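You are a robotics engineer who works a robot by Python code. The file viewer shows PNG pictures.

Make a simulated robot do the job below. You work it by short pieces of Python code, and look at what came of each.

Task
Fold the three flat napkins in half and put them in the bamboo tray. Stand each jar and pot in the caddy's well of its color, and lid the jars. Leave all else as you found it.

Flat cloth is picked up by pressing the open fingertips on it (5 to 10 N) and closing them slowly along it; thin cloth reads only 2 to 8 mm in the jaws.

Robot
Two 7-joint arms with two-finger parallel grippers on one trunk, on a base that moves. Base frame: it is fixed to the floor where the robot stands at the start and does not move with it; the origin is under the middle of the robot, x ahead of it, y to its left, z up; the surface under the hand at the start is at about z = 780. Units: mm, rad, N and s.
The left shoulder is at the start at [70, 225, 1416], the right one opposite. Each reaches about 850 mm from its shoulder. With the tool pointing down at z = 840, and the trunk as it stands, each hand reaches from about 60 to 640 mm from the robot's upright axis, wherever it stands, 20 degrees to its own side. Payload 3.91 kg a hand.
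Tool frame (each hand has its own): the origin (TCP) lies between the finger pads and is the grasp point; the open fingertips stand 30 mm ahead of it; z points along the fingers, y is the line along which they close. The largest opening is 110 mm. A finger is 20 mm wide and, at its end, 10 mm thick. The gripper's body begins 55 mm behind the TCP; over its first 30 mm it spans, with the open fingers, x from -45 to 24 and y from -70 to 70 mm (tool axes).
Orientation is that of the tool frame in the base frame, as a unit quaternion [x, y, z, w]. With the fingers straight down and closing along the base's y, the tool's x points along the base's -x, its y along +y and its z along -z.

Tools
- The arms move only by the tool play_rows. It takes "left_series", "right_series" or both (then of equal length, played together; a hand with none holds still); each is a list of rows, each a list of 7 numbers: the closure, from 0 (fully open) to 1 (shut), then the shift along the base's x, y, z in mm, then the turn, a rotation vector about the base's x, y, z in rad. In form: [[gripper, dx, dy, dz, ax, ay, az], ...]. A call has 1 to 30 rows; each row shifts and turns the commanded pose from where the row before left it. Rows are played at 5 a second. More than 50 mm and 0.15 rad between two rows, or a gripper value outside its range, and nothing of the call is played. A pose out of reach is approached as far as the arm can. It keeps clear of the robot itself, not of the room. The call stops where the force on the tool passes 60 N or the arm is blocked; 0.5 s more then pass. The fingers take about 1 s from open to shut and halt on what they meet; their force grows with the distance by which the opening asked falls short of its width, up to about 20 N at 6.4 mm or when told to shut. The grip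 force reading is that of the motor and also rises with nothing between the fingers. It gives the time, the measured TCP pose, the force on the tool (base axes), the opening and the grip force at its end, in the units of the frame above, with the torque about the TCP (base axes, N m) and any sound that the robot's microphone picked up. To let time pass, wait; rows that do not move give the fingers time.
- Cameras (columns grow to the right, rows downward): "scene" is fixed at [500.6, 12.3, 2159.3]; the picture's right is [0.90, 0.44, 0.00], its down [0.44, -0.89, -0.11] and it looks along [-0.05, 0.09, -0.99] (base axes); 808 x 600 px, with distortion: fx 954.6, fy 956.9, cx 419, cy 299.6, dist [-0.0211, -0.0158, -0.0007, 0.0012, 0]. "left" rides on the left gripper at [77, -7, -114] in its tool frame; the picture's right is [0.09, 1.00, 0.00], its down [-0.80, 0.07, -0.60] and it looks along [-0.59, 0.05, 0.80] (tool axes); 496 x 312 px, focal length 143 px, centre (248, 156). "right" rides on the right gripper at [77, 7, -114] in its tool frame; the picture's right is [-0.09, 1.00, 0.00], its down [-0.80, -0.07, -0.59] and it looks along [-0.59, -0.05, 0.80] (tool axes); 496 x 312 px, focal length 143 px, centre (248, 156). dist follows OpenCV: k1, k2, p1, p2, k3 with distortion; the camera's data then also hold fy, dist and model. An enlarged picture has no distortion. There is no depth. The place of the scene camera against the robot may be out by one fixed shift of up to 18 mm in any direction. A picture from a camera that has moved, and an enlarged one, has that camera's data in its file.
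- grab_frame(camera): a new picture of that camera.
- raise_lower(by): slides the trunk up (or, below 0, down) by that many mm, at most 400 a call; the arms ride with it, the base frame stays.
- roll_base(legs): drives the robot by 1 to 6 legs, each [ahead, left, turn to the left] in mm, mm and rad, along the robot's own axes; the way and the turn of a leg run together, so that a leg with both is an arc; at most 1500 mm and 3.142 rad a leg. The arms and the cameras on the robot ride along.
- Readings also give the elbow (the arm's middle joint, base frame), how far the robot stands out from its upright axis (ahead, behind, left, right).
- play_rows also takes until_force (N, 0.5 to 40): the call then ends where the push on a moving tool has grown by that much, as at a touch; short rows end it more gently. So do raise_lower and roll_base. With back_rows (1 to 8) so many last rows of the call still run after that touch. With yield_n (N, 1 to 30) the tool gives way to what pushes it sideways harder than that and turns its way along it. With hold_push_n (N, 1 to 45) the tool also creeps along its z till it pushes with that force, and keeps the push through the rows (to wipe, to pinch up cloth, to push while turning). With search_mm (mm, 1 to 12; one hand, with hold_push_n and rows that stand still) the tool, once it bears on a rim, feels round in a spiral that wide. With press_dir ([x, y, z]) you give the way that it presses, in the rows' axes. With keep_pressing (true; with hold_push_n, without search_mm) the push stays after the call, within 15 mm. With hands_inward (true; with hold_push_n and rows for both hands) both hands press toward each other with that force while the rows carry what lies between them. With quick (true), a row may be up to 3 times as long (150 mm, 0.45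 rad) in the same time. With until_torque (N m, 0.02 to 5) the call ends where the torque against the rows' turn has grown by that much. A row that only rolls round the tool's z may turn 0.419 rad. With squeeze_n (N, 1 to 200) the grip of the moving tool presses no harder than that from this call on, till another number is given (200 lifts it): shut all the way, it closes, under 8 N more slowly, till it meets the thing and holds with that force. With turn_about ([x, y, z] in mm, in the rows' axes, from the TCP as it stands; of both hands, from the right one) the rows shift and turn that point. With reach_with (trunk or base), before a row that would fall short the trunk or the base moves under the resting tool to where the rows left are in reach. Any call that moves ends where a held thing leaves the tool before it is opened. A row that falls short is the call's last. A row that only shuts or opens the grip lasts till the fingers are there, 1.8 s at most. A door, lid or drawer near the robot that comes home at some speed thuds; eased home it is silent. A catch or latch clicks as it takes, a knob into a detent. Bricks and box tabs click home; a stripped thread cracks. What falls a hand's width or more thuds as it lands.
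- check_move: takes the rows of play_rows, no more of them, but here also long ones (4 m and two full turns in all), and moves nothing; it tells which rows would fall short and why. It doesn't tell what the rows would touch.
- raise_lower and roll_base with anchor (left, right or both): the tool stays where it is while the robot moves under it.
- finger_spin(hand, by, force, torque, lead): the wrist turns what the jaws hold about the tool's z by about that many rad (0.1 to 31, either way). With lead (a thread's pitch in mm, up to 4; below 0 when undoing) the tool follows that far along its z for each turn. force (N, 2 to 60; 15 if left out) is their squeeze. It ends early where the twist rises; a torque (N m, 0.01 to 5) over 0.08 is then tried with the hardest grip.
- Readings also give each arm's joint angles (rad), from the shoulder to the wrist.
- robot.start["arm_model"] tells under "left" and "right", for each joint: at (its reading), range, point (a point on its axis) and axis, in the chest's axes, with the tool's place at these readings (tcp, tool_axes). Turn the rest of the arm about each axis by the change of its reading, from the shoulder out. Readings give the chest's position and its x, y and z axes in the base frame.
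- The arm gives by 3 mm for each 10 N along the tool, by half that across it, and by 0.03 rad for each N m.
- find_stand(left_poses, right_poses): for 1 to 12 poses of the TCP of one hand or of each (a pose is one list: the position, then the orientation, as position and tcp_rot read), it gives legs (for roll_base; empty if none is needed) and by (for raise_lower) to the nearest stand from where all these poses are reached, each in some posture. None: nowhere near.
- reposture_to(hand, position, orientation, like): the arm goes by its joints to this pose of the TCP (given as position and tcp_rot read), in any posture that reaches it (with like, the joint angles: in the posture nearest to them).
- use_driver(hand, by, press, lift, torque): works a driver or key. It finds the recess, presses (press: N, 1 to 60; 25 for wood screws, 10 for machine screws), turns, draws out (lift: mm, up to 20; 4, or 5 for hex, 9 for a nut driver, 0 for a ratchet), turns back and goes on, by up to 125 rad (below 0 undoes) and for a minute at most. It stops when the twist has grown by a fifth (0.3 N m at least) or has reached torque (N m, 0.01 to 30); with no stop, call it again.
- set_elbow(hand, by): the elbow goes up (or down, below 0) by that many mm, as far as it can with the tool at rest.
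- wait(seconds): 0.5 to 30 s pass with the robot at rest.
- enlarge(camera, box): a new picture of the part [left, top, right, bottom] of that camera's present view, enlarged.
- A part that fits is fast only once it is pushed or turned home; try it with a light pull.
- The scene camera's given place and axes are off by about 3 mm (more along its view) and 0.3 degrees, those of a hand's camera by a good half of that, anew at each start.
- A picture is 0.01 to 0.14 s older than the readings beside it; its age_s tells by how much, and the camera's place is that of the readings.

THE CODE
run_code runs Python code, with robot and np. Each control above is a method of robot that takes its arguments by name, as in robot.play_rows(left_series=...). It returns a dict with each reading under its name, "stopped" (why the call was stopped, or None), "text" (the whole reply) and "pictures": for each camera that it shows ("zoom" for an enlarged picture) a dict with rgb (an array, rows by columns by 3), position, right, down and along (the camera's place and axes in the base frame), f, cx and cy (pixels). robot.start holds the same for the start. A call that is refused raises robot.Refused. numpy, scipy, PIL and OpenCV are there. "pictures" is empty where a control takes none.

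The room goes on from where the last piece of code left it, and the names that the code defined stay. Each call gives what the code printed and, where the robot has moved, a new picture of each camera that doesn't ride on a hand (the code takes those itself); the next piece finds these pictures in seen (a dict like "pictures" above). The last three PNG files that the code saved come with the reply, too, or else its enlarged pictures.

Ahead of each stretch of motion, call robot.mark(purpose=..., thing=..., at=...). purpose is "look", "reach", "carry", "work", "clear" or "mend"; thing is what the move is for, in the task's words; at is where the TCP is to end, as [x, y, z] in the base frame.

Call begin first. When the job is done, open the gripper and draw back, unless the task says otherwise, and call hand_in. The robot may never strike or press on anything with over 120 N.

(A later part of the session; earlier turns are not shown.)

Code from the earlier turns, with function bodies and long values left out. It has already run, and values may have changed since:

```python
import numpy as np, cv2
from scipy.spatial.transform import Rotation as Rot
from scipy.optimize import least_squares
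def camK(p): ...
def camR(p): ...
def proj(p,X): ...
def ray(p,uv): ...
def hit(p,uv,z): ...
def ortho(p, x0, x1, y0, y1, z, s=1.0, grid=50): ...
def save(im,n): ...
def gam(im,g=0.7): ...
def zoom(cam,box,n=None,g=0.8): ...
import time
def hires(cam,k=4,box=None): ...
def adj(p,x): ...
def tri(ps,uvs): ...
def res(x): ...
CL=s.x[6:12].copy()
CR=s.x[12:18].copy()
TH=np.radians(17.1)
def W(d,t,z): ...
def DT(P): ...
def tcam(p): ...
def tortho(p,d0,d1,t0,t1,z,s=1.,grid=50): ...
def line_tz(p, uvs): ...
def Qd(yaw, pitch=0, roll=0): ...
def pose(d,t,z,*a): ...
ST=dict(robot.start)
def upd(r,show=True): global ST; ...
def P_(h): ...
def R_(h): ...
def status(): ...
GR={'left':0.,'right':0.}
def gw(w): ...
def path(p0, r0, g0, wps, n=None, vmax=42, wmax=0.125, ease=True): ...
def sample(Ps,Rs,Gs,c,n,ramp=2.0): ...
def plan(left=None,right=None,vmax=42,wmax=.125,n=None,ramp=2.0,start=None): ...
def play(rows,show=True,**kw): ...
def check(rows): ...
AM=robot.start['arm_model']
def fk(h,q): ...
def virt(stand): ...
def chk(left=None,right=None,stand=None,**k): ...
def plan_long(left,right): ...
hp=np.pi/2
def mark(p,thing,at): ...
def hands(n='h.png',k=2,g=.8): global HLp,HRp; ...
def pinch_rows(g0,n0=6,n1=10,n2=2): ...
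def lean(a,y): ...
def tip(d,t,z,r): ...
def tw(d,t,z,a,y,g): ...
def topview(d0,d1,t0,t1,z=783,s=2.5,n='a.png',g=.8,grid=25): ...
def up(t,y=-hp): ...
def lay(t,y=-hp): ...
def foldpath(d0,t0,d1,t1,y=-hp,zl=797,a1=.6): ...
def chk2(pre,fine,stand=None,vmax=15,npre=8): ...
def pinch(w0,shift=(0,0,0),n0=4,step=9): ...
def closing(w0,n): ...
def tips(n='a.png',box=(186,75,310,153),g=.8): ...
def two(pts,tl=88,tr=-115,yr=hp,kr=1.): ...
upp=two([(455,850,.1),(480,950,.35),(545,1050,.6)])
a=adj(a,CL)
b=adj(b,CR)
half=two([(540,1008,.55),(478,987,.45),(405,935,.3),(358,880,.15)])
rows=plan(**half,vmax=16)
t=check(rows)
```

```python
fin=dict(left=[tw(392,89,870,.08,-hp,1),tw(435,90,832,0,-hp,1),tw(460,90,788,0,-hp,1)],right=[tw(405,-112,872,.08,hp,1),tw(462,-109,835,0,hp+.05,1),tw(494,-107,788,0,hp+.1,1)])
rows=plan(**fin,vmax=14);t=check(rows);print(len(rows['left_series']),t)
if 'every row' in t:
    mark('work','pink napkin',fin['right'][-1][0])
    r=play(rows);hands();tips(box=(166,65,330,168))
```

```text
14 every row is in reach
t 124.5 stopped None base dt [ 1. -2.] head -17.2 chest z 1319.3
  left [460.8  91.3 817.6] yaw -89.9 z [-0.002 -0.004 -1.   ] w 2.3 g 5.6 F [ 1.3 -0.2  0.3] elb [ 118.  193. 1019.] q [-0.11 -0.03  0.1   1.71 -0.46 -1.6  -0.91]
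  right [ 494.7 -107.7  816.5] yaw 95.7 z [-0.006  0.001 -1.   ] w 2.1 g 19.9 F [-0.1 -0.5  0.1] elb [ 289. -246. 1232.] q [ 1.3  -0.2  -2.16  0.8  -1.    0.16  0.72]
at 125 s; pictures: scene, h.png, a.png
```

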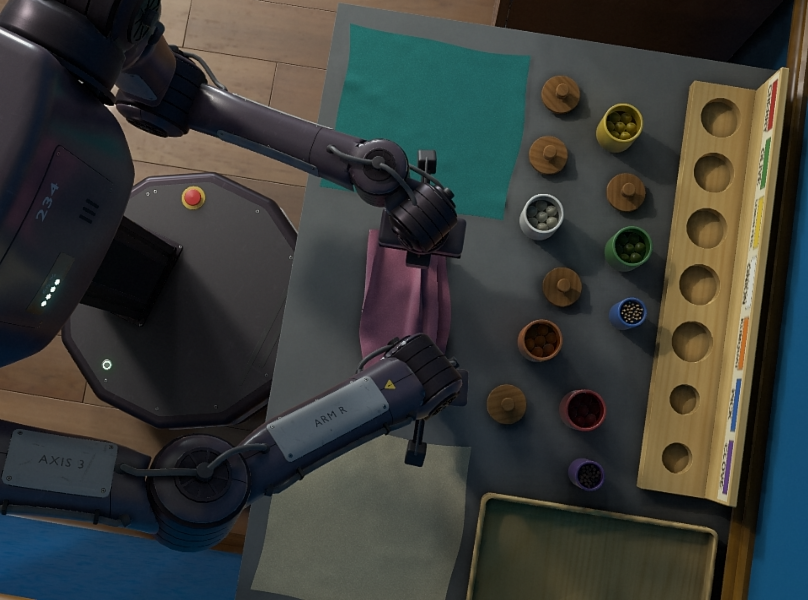

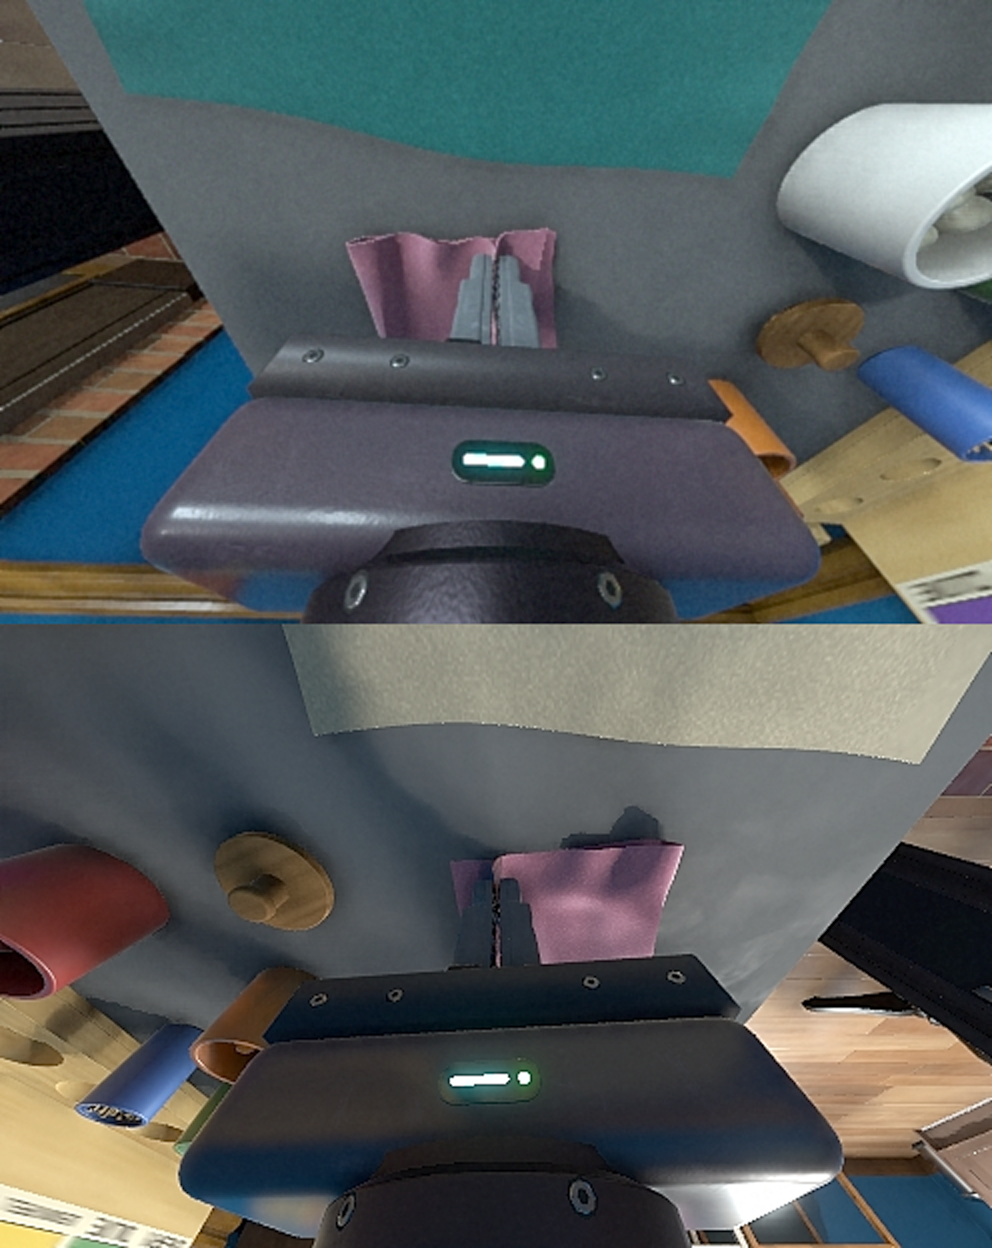

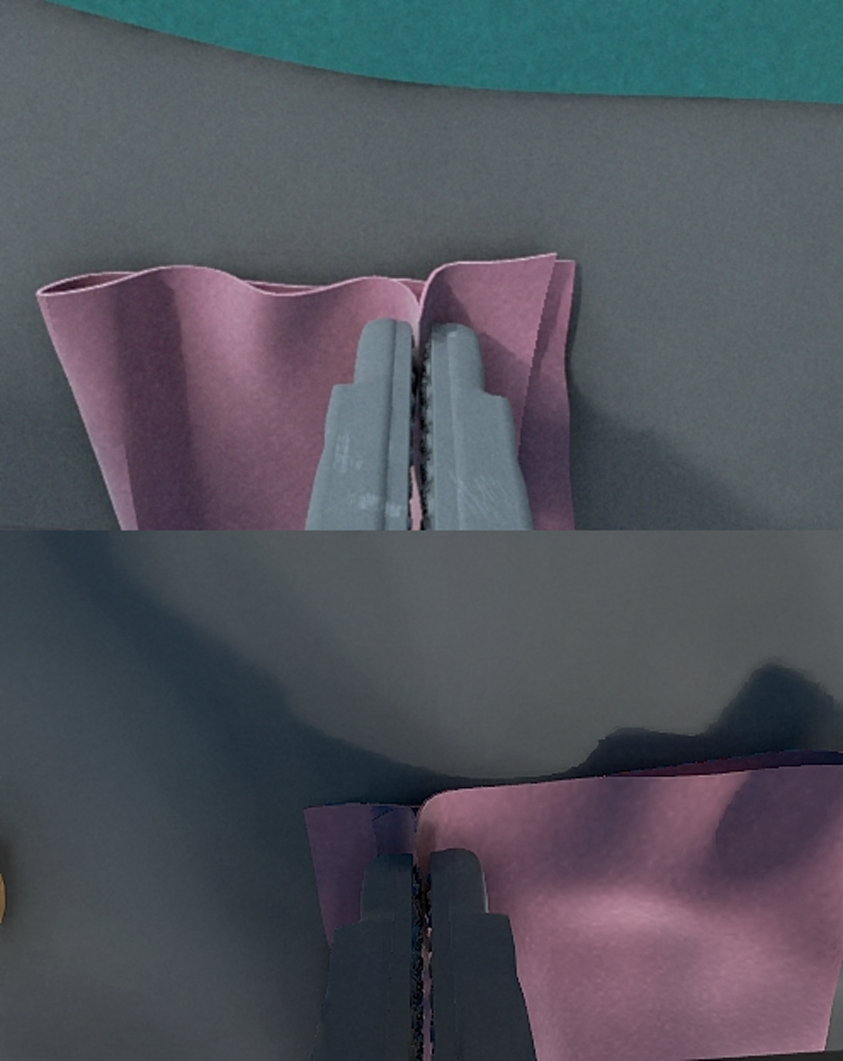

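```python
mark('clear','pink napkin',W(500,-120,890))
r=play({'left_series':[[gw(22),0,0,-2,0,0,0],[gw(22),0,0,0,0,0,0]],'right_series':[[gw(30)]+list(W(5,0,-2))+[0,0,0],[gw(30),0,0,0,0,0,0]]},False)
rows=plan(left=[(W(461,91,840),Qd(-hp),gw(30)),(W(500,40,890),Qd(-hp+.1),gw(44))],right=[(W(500,-108,840),Qd(hp),gw(34)),(W(520,-190,900),Qd(hp-.5),gw(44))],vmax=25)
print(check(rows));r=play(rows);hands()
p=topview(330,560,-190,150,s=2.6,n='b.png')
```

```text
every row is in reach
t 127.5 stopped None base dt [ 1. -2.] head -17.2 chest z 1319.3
  left [500.1  39.4 890.3] yaw -84.3 z [ 0.     0.003 -1.   ] w 44.4 g 0.1 F [ 0.6  3.4 -1. ] elb [ 166.  158. 1023.] q [ 0.07 -0.09  0.03  1.72 -0.39 -1.8  -0.81]
  right [ 519.6 -190.8  900.3] yaw 61.5 z [ 0.004  0.006 -1.   ] w 43.0 g 0.0 F [ 0.1 -1.2  0. ] elb [ 283. -327. 1270.] q [ 1.43  0.08 -1.92  0.99 -1.19  0.07  1.15]
at 128 s; pictures: scene, h.png, b.png
```

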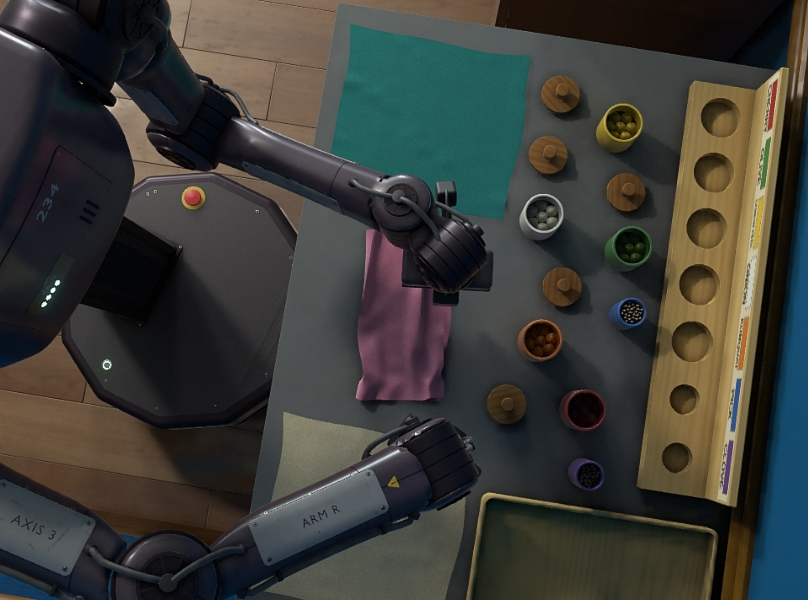

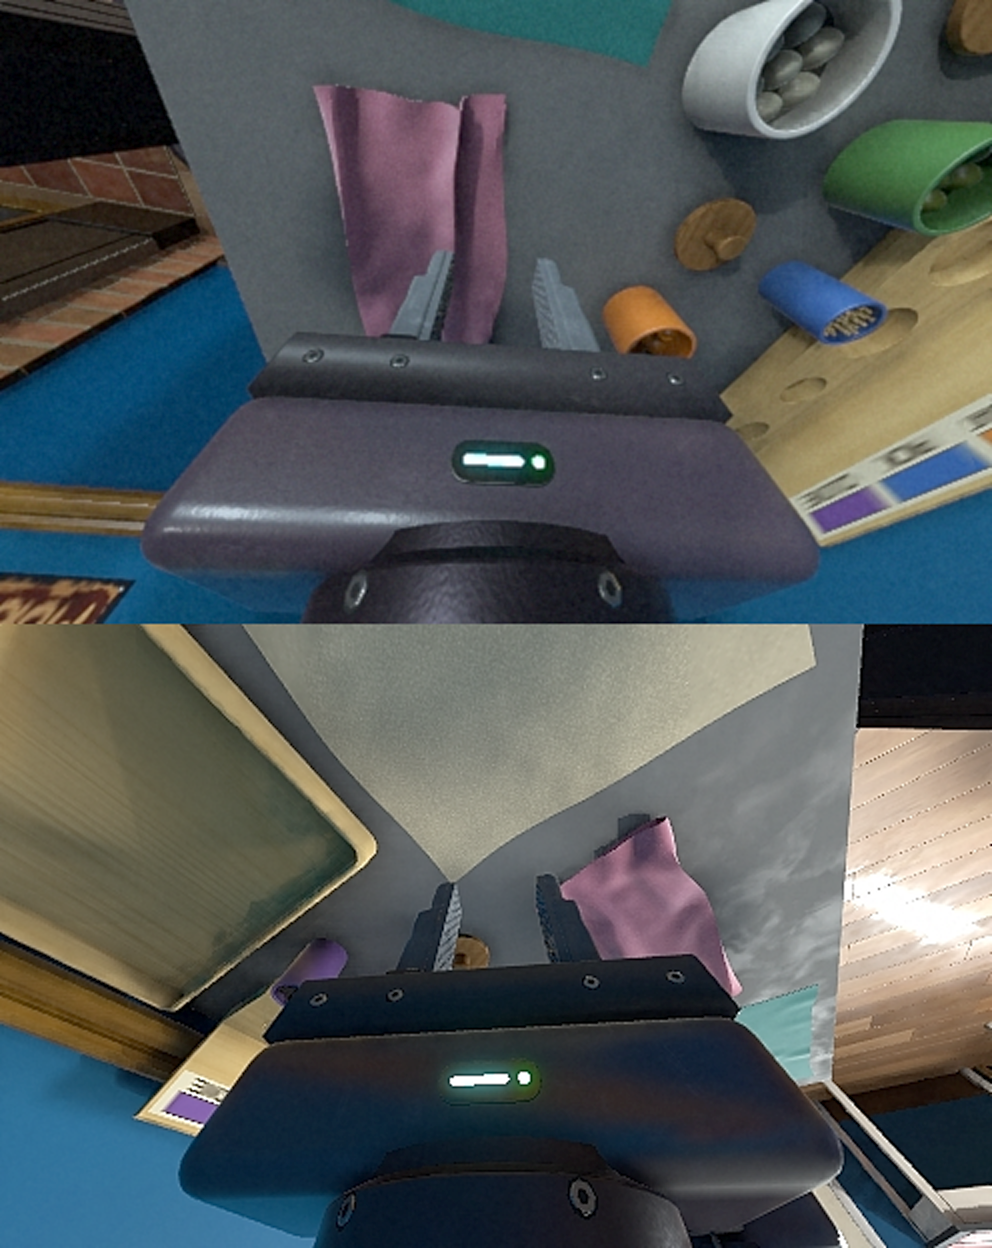

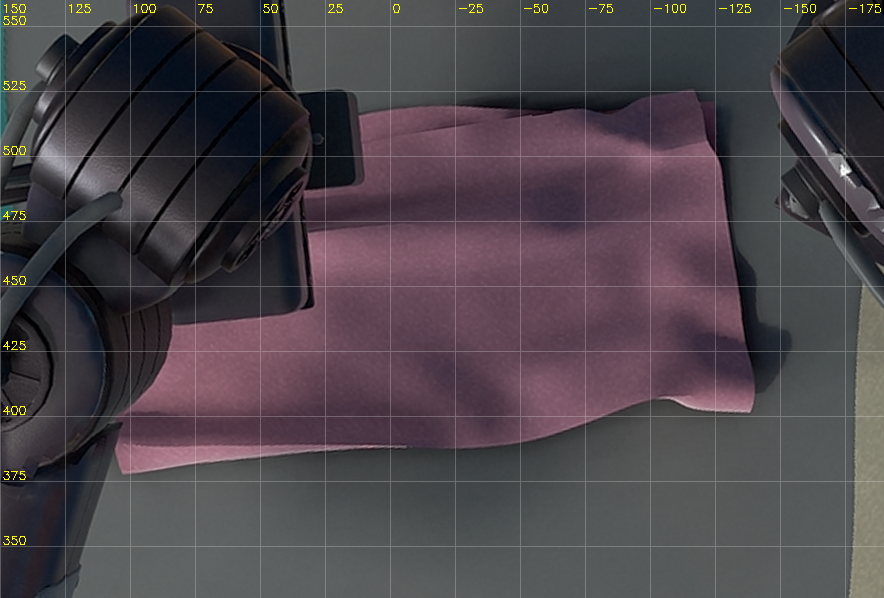

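```python
mark('reach','beige napkin',W(535,-410,815))
r=upd(robot.set_elbow(hand='right',by=-170))
SB=(10,-110,np.radians(-23),1319)
v=virt(SB)
rows=plan(left=[v(W(537,-203,880),Qd(-hp),gw(44))],right=[v(W(534,-410,880),Qd(-hp),gw(44))],ramp=3)
t=check(rows);print(len(rows['left_series']),t)
```

```text
t 129.0 stopped None base dt [ 1. -2.] head -17.2 chest z 1318.9
  left [500.1  39.2 890.1] yaw -84.3 z [ 0.     0.003 -1.   ] w 44.4 g 0.1 F [ 0.8  3.2 -0.7] elb [ 166.  158. 1022.] q [ 0.07 -0.09  0.03  1.72 -0.39 -1.8  -0.81]
  right [ 519.7 -190.8  899.1] yaw 61.6 z [ 0.005  0.004 -1.   ] w 43.0 g 0.1 F [ 2.5 -1.7  0.6] elb [ 261. -322. 1195.] q [ 1.12  0.08 -1.25  0.84 -1.45 -0.51  0.85]
23 every row is in reach
at 129 s; pictures: scene
```

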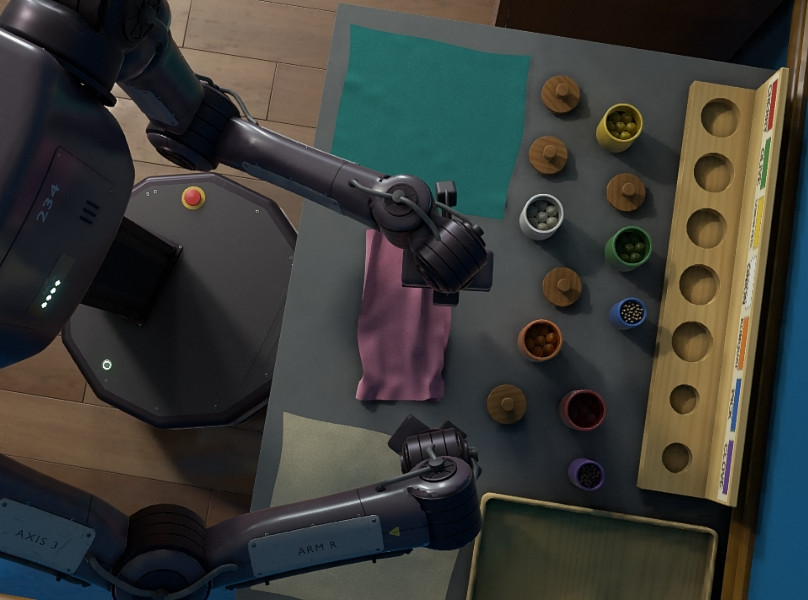

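```python
def chest():
    return np.array(ST['chest position'],float),np.array(ST['chest axes'],float).T
def fkw(h,q):
    o,A=chest();p,Rm,pts=fk(h,q);return o+A@p,A@Rm,o+pts@A.T
for h in('left','right'):
    p,Rm,pts=fkw(h,ST[h+'_joint angles']);print((p-P_(h)).round(1),(pts[3]-ST[h+'_elbow']).round(0))
def ik(h,p,r,like,w=.02):
    lo,hi=np.array(AM[h]['range']).T
    def f(q):
        a,Rm,_=fkw(h,q)
        return np.r_[(a-p)/10,(Rot.from_matrix(Rm)*r.inv()).as_rotvec()*30,(q-like)*w]
    s=least_squares(f,np.clip(like,lo+.02,hi-.02),bounds=(lo+.01,hi-.01));return s.x,np.linalg.norm(s.fun[:6])
pt,rt,_=v(W(534,-410,880),Qd(-hp),0)
q1,e=ik('right',pt,rt,np.array([.6,-.1,-.1,.9,-.1,-1.5,1.8]));print(q1.round(2),e)
q0=np.array(ST['right_joint angles'])
for u in np.linspace(0,1,7):
    p,Rm,pts=fkw('right',q0+u*(q1-q0));print(DT(p).round(0),DT(Rm[:,2]).round(2),DT(pts[3]).round(0))
```

```text
[-3.1 -1.5  1.8] [ 0. -1.  1.]
[-3.2 -1.3  1.8] [ 1. -2. -1.]
[ 0.62 -0.15 -0.2   0.94 -0.24 -1.58  1.66] 2.9261268022960374e-06
[ 516. -191.  901.] [ 0.01  0.   -1.  ] [ 261. -324. 1194.]
[ 565. -155.  911.] [ 0.2   0.06 -0.98] [ 255. -311. 1175.]
[ 604. -144.  926.] [ 0.34  0.06 -0.94] [ 246. -299. 1155.]
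[ 625. -158.  935.] [ 0.39  0.01 -0.92] [ 236. -286. 1137.]
[ 625. -188.  930.] [ 0.35 -0.05 -0.94] [ 224. -273. 1120.]
[ 600. -222.  910.] [ 0.21 -0.07 -0.98] [ 210. -260. 1103.]
[ 553. -247.  880.] [ 0.  0. -1.] [ 194. -247. 1088.]
at 129 s; pictures: none, as the robot has not moved
```

```python
r=play({'right_series':[[gw(44),0,0,0,0,0,0]]},False) if abs(GR['right']-gw(44))>.01 else None
r=upd(robot.reposture_to(hand='right',position=list(map(float,pt)),orientation=list(map(float,rt.as_quat())),like=list(map(float,q1))))
rows=plan(left=[v(W(537,-203,880),Qd(-hp),gw(44))]);print(check(rows));r=play(rows)
def leg_to(d,t,hd):
    # one arc leg from the present stand to (d,t,heading against the table)
    b=ST['robot x, y, heading'];th=TH+hd-b[2];dp=W(d,t,0)[:2]-np.array(b[:2])
    c,s=np.cos(b[2]),np.sin(b[2]);x,y=c*dp[0]+s*dp[1],-s*dp[0]+c*dp[1]
    if abs(th)>1e-4:
        M=np.array([[np.sin(th),-(1-np.cos(th))],[1-np.cos(th),np.sin(th)]])/th;x,y=np.linalg.solve(M,[x,y])
    return [float(x),float(y),float(th)]
print(leg_to(*SB[:3]))
```

```text
t 131.4 stopped None base dt [ 1. -2.] head -17.2 chest z 1318.2
  left [500.3  39.2 890. ] yaw -84.3 z [ 0.     0.003 -1.   ] w 44.4 g 0.1 F [ 0.1  3.4 -0.2] elb [ 166.  158. 1022.] q [ 0.07 -0.09  0.03  1.72 -0.39 -1.81 -0.81]
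  right [ 552.6 -247.5  879.8] yaw -84.3 z [ 0.003 -0.    -1.   ] w 43.0 g 0.1 F [ 1.3 -2.3  0.6] elb [ 189. -245. 1084.] q [ 0.6  -0.14 -0.2   0.98 -0.23 -1.59  1.64]
every row is in reach
t 132.7 stopped None base dt [ 1. -2.] head -17.2 chest z 1318.2
  left [534.1 -40.6 879.9] yaw -84.3 z [ 0.     0.003 -1.   ] w 44.4 g 0.0 F [0.7 1.7 0.5] elb [ 221.  136. 1037.] q [ 0.28 -0.09 -0.14  1.44 -0.33 -1.73 -0.69]
  right [ 552.  -247.9  879.9] yaw -84.0 z [ 0.004 -0.002 -1.   ] w 43.0 g 0.0 F [ 2.3 -2.4  0.5] elb [ 188. -245. 1083.] q [ 0.59 -0.14 -0.2   0.99 -0.23 -1.59  1.64]
[45.78954507319355, -98.29378434726291, -0.10197442586766542]
at 133 s; pictures: scene
```

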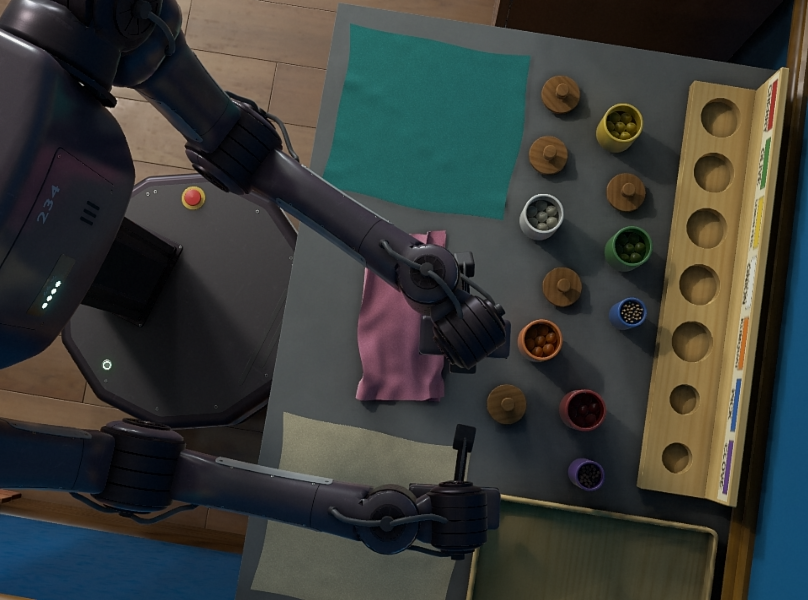

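```python
r=upd(robot.roll_base(legs=[leg_to(*SB[:3])]))
print(r['text'][-400:])
hands()
save(np.hstack([gam(tortho(adj(x,c),280,660,-520,-130,781,2.0,25),.8) for x,c in((HLp,CL),(HRp,CR))]),'a.png')
```

```text
t 134.5 stopped None base dt [   8. -111.] head -22.8 chest z 1318.2
  left [ 536.8 -205.3  880. ] yaw -90.1 z [-0.001  0.002 -1.   ] w 44.4 g 0.0 F [ 0.3  1.4 -0.3] elb [ 244.    3. 1037.] q [ 0.28 -0.09 -0.14  1.44 -0.33 -1.73 -0.69]
  right [ 533.7 -413.   879.9] yaw -89.9 z [ 0.004 -0.002 -1.   ] w 43.0 g 0.0 F [ 3.  -2.5  0.5] elb [ 172. -372. 1083.] q [ 0.59 -0.14 -0.2   0.99 -0.23 -1.59  1.64]
th: 43.0
right_grasp_force: 0.0
right_joint angles: [0.592, -0.141, -0.202, 0.99, -0.229, -1.588, 1.644]
right_elbow: [274.0, -305.0, 1083.0]
trunk travel left (down, up): [-813.0, 127.0]
robot x, y, heading: [40.5, -103.9, -0.1]
stands out: [660.0, 260.0, 280.0, 290.0]
chest position: [47.3, -102.6, 1318.2]
chest axes: [[0.9948, -0.1018, -0.0044], [0.1018, 0.9948, 0.0001], [0.0044, -0.0006, 1.0]]
at 134 s; pictures: scene, h.png, a.png
```

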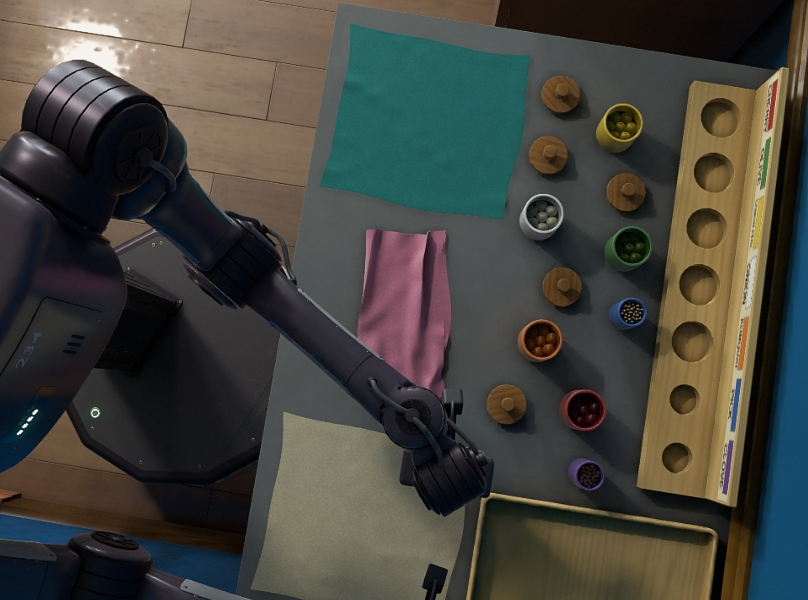

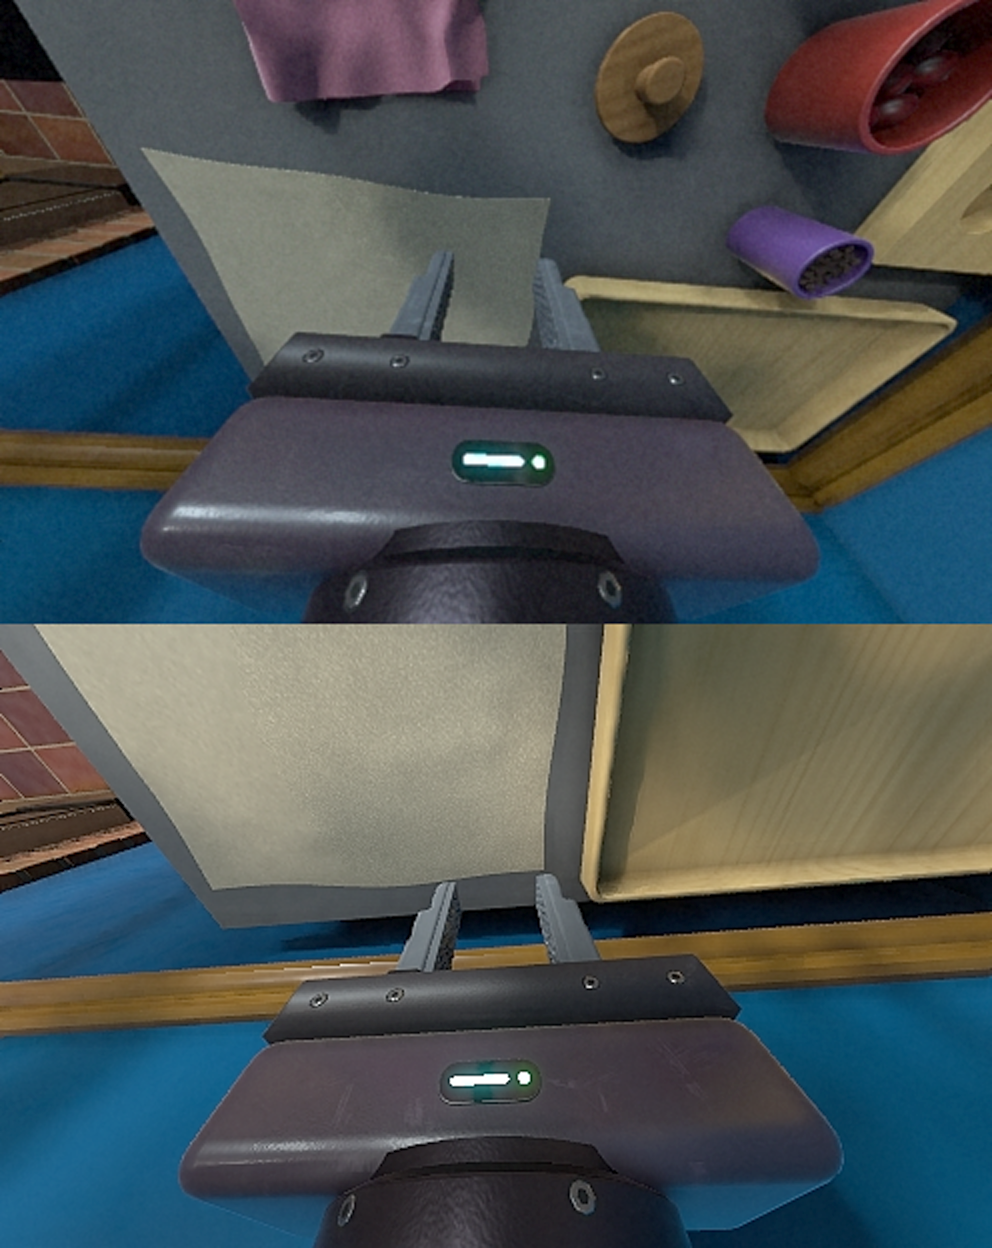

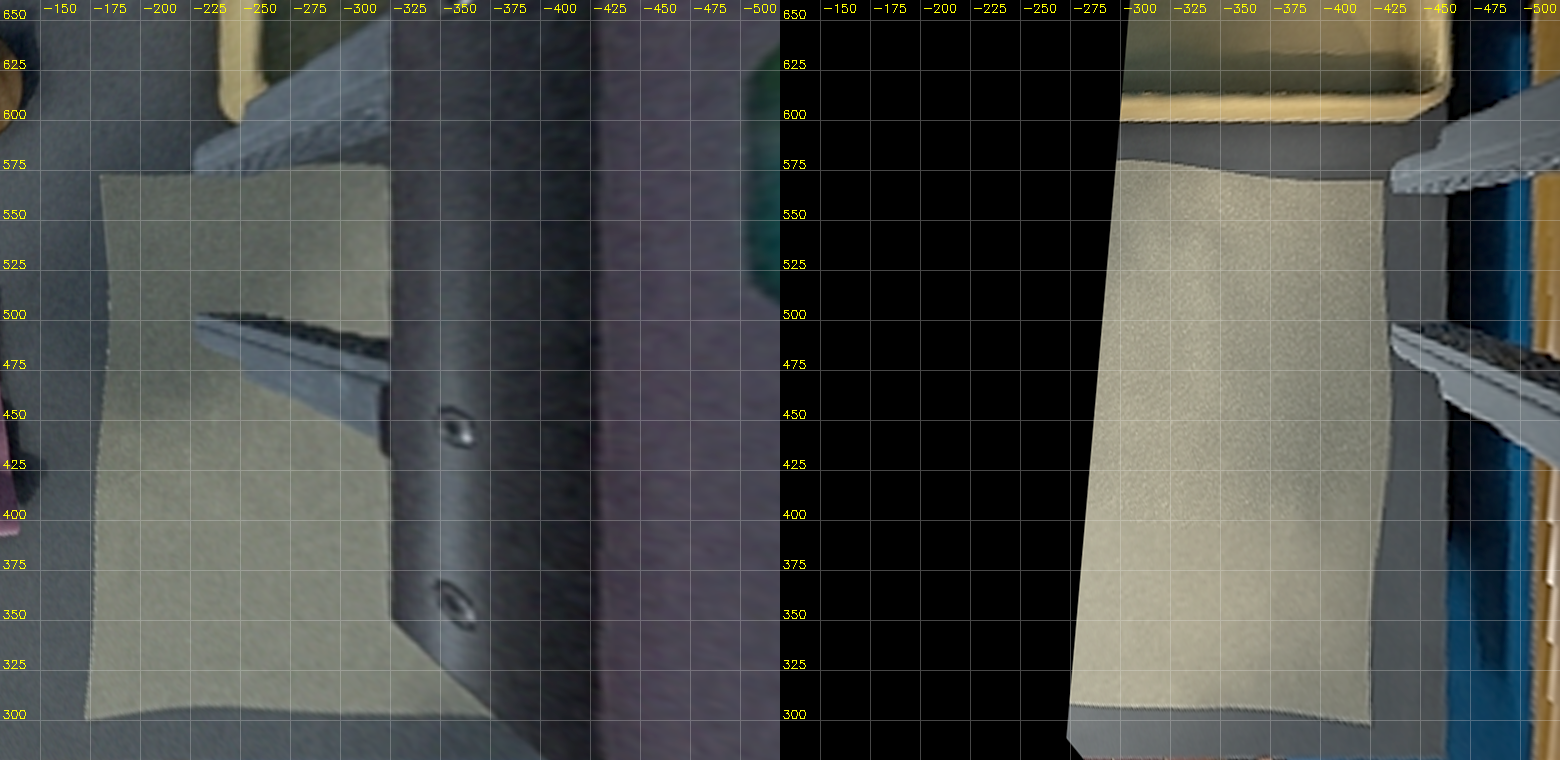

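```python
def do_pinch(hs,w0,F=8,n=5):
    r=play({h+'_series':[[gw(w0),0,0,0,0,0,0]]*6 for h in hs},False,hold_push_n=F)
    print('press',[(h,round(ST[h+'_force'][2],1),round(P_(h)[2],1)) for h in hs])
    return play({h+'_series':closing(w0,n) for h in hs},hold_push_n=F)
rows=plan(left=[(W(538,-204,813.5),Qd(-hp),gw(44))],right=[(W(536,-410,813.5),Qd(-hp),gw(44))],vmax=20)
t=check(rows);print(t)
if 'every row' in t:
    mark('reach','beige napkin',W(536,-410,811))
    r=play(rows)
    mark('work','beige napkin',W(536,-410,811))
    r=do_pinch(('left','right'),44);tips();
```

```text
every row is in reach
t 135.9 stopped None base dt [   8. -111.] head -22.8 chest z 1318.2
  left [ 538.3 -203.4  813. ] yaw -90.1 z [-0.001  0.002 -1.   ] w 44.4 g 0.0 F [0.1 1.3 0.2] elb [ 251.   15. 1037.] q [ 0.29 -0.04 -0.19  1.25 -0.31 -1.53 -0.67]
  right [ 536.8 -408.9  813.4] yaw -89.9 z [ 0.004 -0.002 -1.   ] w 43.0 g 0.1 F [ 3.7 -0.2  1.9] elb [ 185. -376. 1095.] q [ 0.65 -0.14 -0.25  0.72 -0.17 -1.37  1.62]
press [('left', 8.5, np.float64(811.2)), ('right', 8.7, np.float64(811.2))]
t 140.8 stopped stopped in row 5 (left hand): the held thing left the tool; the commanded pose is now the measured one base dt [   8. -111.] head -22.8 chest z 1318.0
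  left [ 539.2 -204.2  811.4] yaw -90.1 z [-0.    -0.003 -1.   ] w 8.1 g 0.0 F [0.3 2.3 2.2] elb [ 252.   14. 1037.] q [ 0.3  -0.04 -0.18  1.24 -0.31 -1.53 -0.67]
  right [ 538.1 -409.5  811.3] yaw -89.9 z [ 0.008 -0.001 -1.   ] w 8.3 g 0.3 F [ 2.3 -2.6  3.5] elb [ 187. -376. 1096.] q [ 0.66 -0.14 -0.25  0.7  -0.17 -1.35  1.61]
at 141 s; pictures: scene, a.png
```

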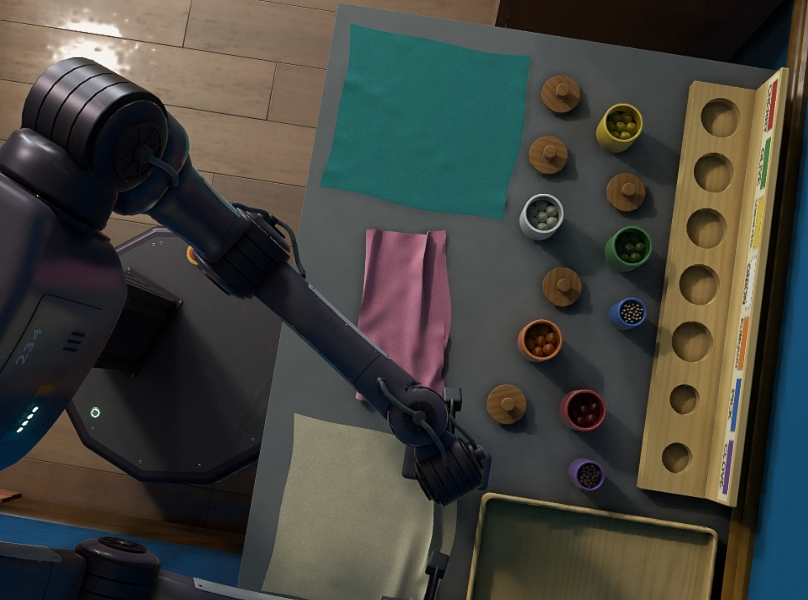

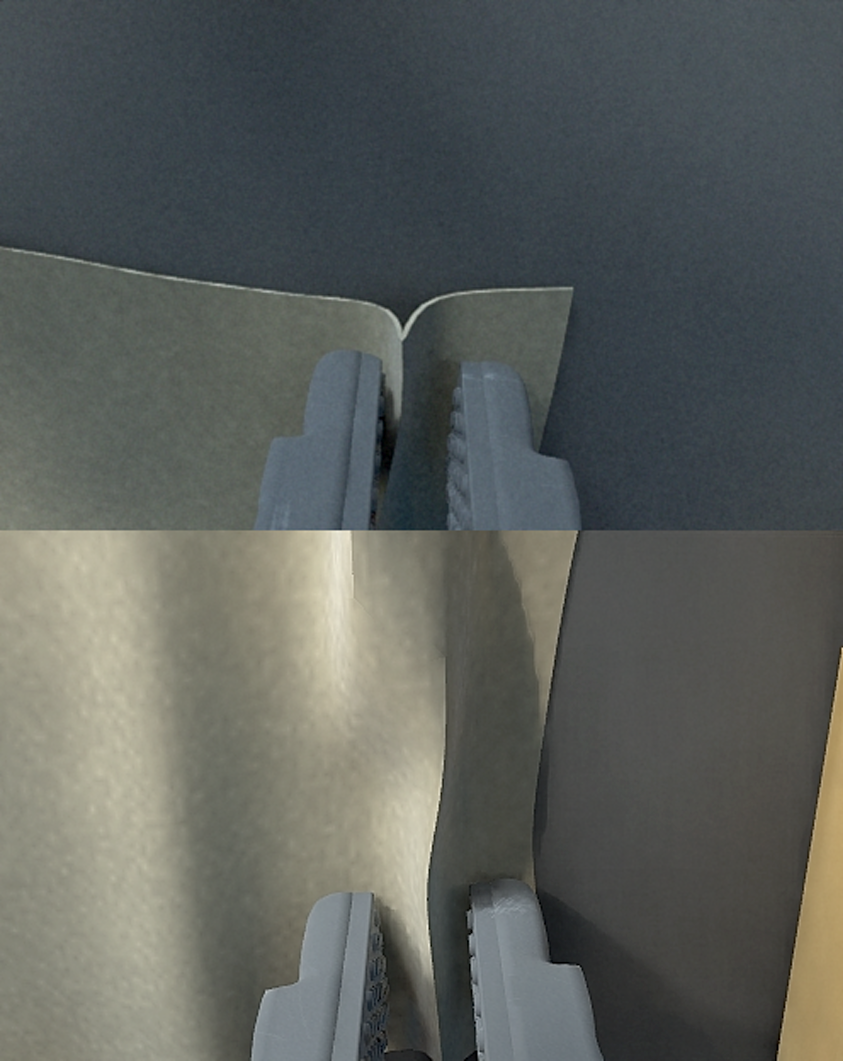

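```python
r=play({k:[[1,0,0,0,0,0,0]]*2 for k in('left_series','right_series')})
tips()
def twob(pts): return two(pts,tl=-200,tr=-403,yr=-hp)
upp=twob([(530,850,.08),(520,950,.3),(540,1030,.5)])
rows=plan(**upp,vmax=24);t=check(rows);print(len(rows['left_series']),t)
chk2(upp,twob([(535,1008,.5),(478,987,.42),(410,935,.25),(368,885,.12),(405,870,.05),(450,832,0),(480,788,0)]),None,npre=8)
```

```text
t 146.5 stopped None base dt [   8. -111.] head -22.8 chest z 1318.2
  left [ 538.3 -204.2  811.4] yaw -90.1 z [-0.    -0.003 -1.   ] w 2.3 g 3.9 F [-0.8  1.8  2.5] elb [ 252.   14. 1037.] q [ 0.29 -0.04 -0.19  1.24 -0.31 -1.52 -0.67]
  right [ 537.7 -409.6  811.3] yaw -89.9 z [ 0.006 -0.001 -1.   ] w 2.3 g 3.0 F [ 2.2 -1.7  1.8] elb [ 188. -376. 1097.] q [ 0.66 -0.15 -0.25  0.69 -0.17 -1.35  1.61]
12 every row is in reach
30 every row is in reach
at 147 s; pictures: scene, a.png
```

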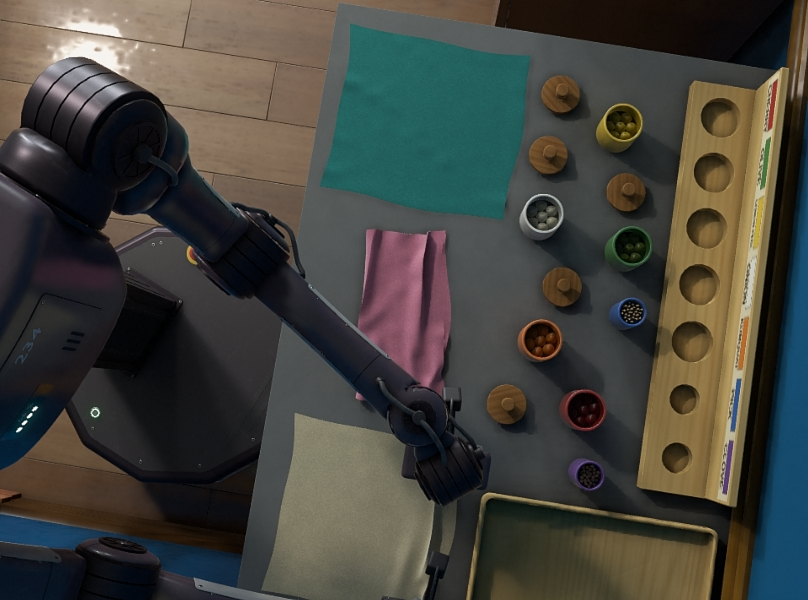

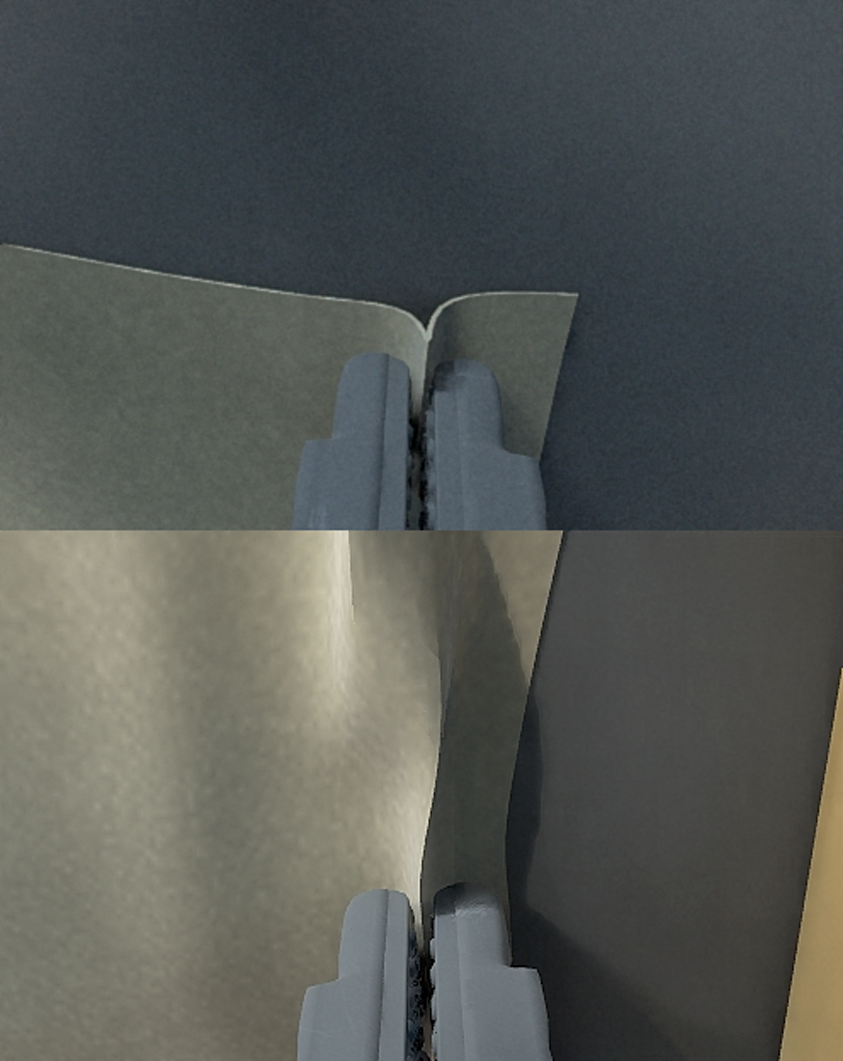

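```python
upp=twob([(530,850,.08),(522,950,.3),(542,1024,.5)])
mark('work','beige napkin',twob([(480,788,0)])['right'][0][0])
r=play(plan(**upp,vmax=24))
if DT(ST['right_elbow'])[1]>-415 and not r['stopped']:
    time.sleep(.6);hands()
    r=play(plan(**twob([(530,1003,.48),(475,983,.4),(425,948,.28)]),vmax=16))
    hands('a.png')
```

```text
t 150.6 stopped None base dt [   8. -111.] head -22.8 chest z 1318.8
  left [ 528.3 -199.7 1049.8] yaw -90.2 z [ 0.481 -0.003 -0.877] w 2.3 g 3.2 F [ 1.1  0.8 -1.6] elb [ 299.   93. 1052.] q [ 0.36  0.29 -0.6   2.    0.07 -1.85 -0.65]
  right [ 527.  -402.6 1049.6] yaw -90.4 z [ 0.475 -0.002 -0.88 ] w 2.3 g 3.3 F [ 3.  -0.2  1.2] elb [ 121. -349. 1050.] q [ 0.37 -0.14 -0.29  1.72  0.3  -1.62  1.2 ]
t 155.6 stopped None base dt [   8. -111.] head -22.8 chest z 1317.9
  left [ 458.9 -199.3 1008.3] yaw -89.6 z [ 0.382 -0.001 -0.924] w 2.3 g 3.2 F [ 0.4  1.9 -0.9] elb [ 325.  124. 1071.] q [ 0.44  0.44 -1.    2.05  0.69 -1.92 -0.86]
  right [ 446.  -402.6 1000.5] yaw -89.8 z [ 0.353  0.002 -0.935] w 2.3 g 2.9 F [ 1.8 -0.3 -1.3] elb [  56. -353. 1026.] q [ 0.16 -0.04 -0.31  1.9   0.31 -1.72  1.18]
at 156 s; pictures: scene, h.png, a.png
```

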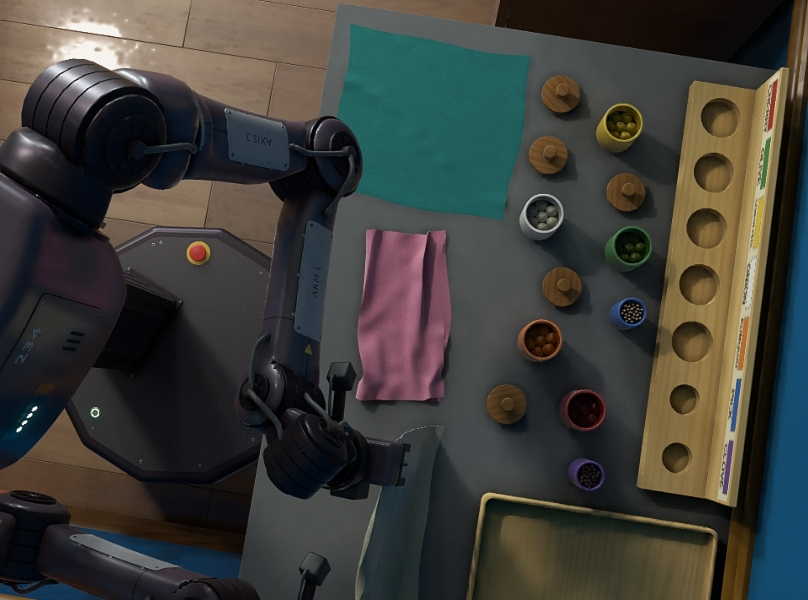

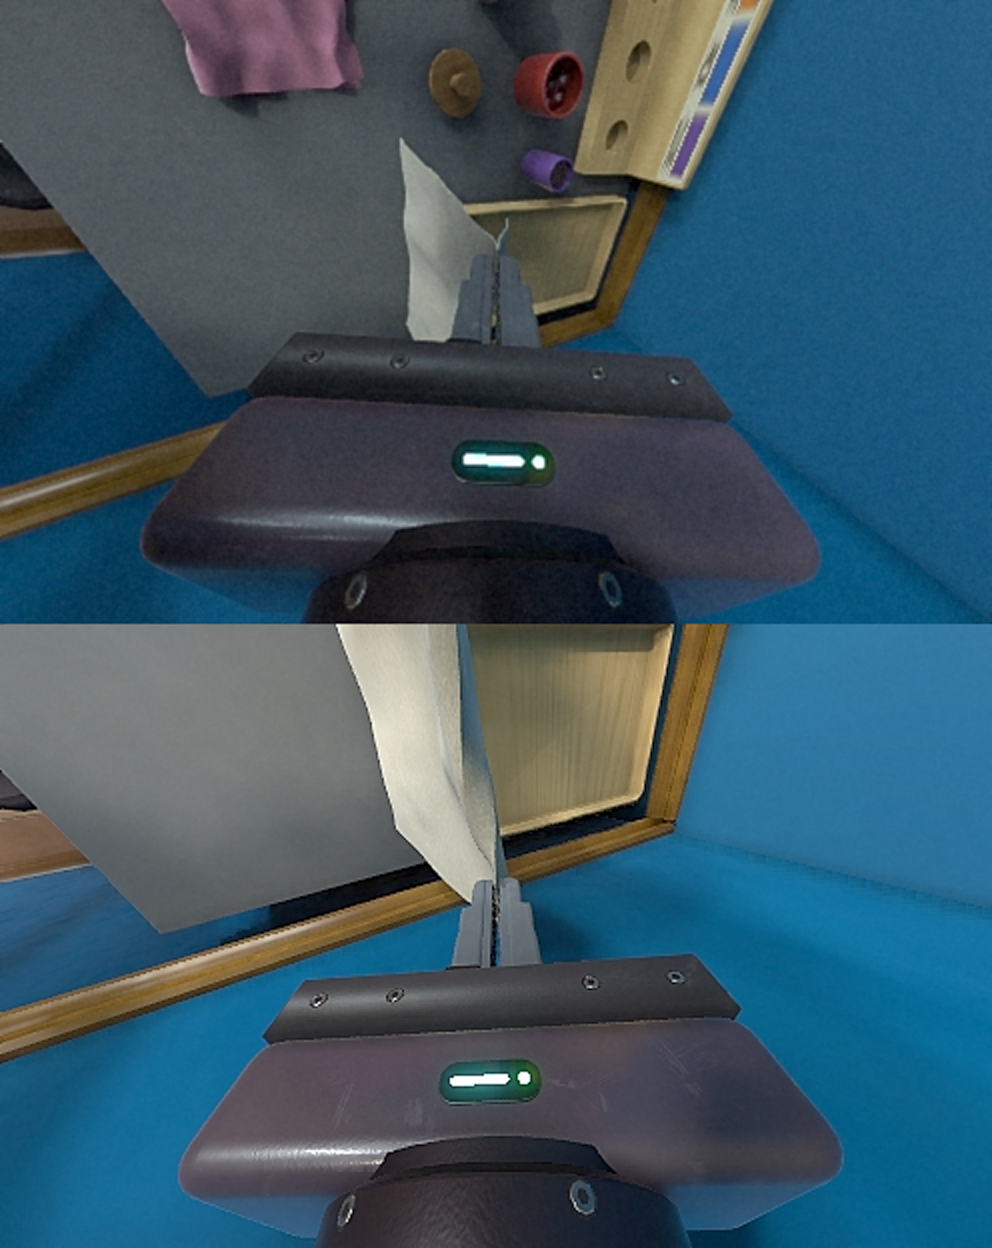

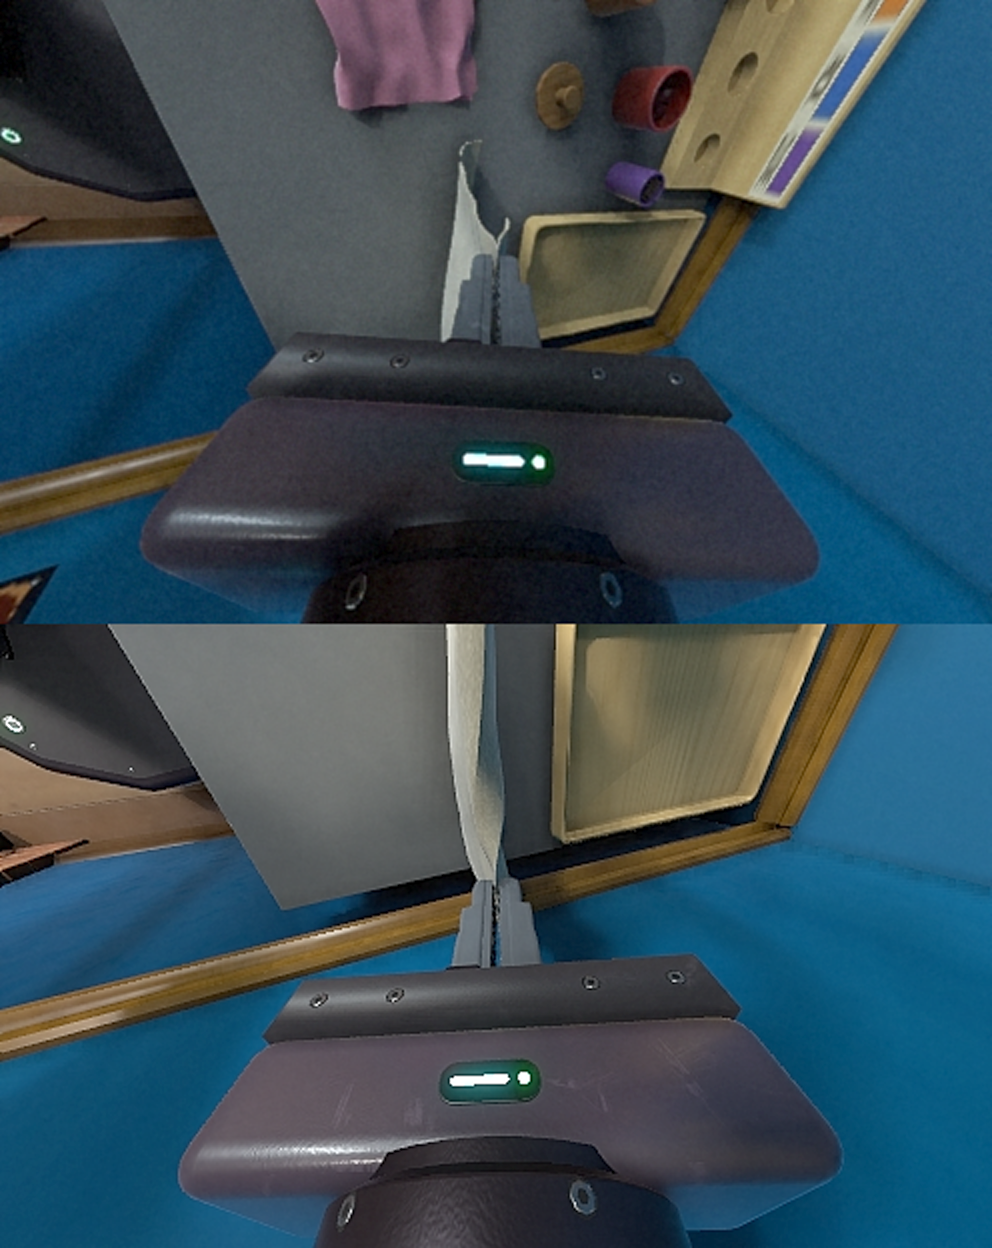

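```python
print([ (k,v) for k,v in r.items() if 'short' in k or 'note' in k]);print(r['text'][-700:])
for pts in([(425,948,.28),(368,885,.12),(405,870,.05),(450,832,0),(480,788,0)],
           [(440,945,.3),(385,885,.2),(410,870,.1),(455,832,0),(490,788,0)],
           [(425,948,.45),(370,885,.4),(405,870,.25),(450,832,.1),(480,788,0)],
           [(430,945,.15),(375,885,0),(405,870,0),(450,832,0),(480,788,0)]):
    rows=plan(**twob(pts),vmax=14);print(len(rows['left_series']),check(rows))
```

```text
[]
ad)
right_position: [544.7, -253.7, 1000.5]
right_tcp_rot: [0.583, 0.792, 0.145, 0.106]
right_force: [1.8, 0.2, -1.3]
right_wrist_torque: [0.07, 0.26, 0.11]
right_gripper_width: 2.3
right_grasp_force: 2.9
right_joint angles: [0.162, -0.042, -0.311, 1.904, 0.307, -1.716, 1.185]
right_elbow: [157.0, -321.0, 1026.0]
left joints allow a turn about the tool's z of: [2.967, 0.0]
right joints allow a turn about the tool's z of: [2.443, -1.047]
trunk travel left (down, up): [-813.0, 127.0]
robot x, y, heading: [40.5, -103.8, -0.1]
stands out: [560.0, 260.0, 410.0, 280.0]
chest position: [45.8, -101.9, 1317.9]
chest axes: [[0.9948, -0.1015, -0.0033], [0.1015, 0.9948, -0.0003], [0.0033, -0.0001, 1.0]]
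22 left hand would fall short: row 1, 2, 3, 4, 5, 6, 7 (row 1: the arm would meet the robot's body; short by 4.0 mm and 0.0 rad; another posture of the arm reaches the last pose; with reach_with the robot looks for a place from which the rows are in reach)
21 every row is in reach
23 left hand would fall short: row 1, 2, 3, 4, 5, 6, 7, 8, 9 (row 1: the arm would meet the robot's body; short by 6.0 mm and 0.0 rad; another posture of the arm reaches the last pose; with reach_with the robot looks for a place from which the rows are in reach)
21 every row is in reach
at 156 s; pictures: scene
```

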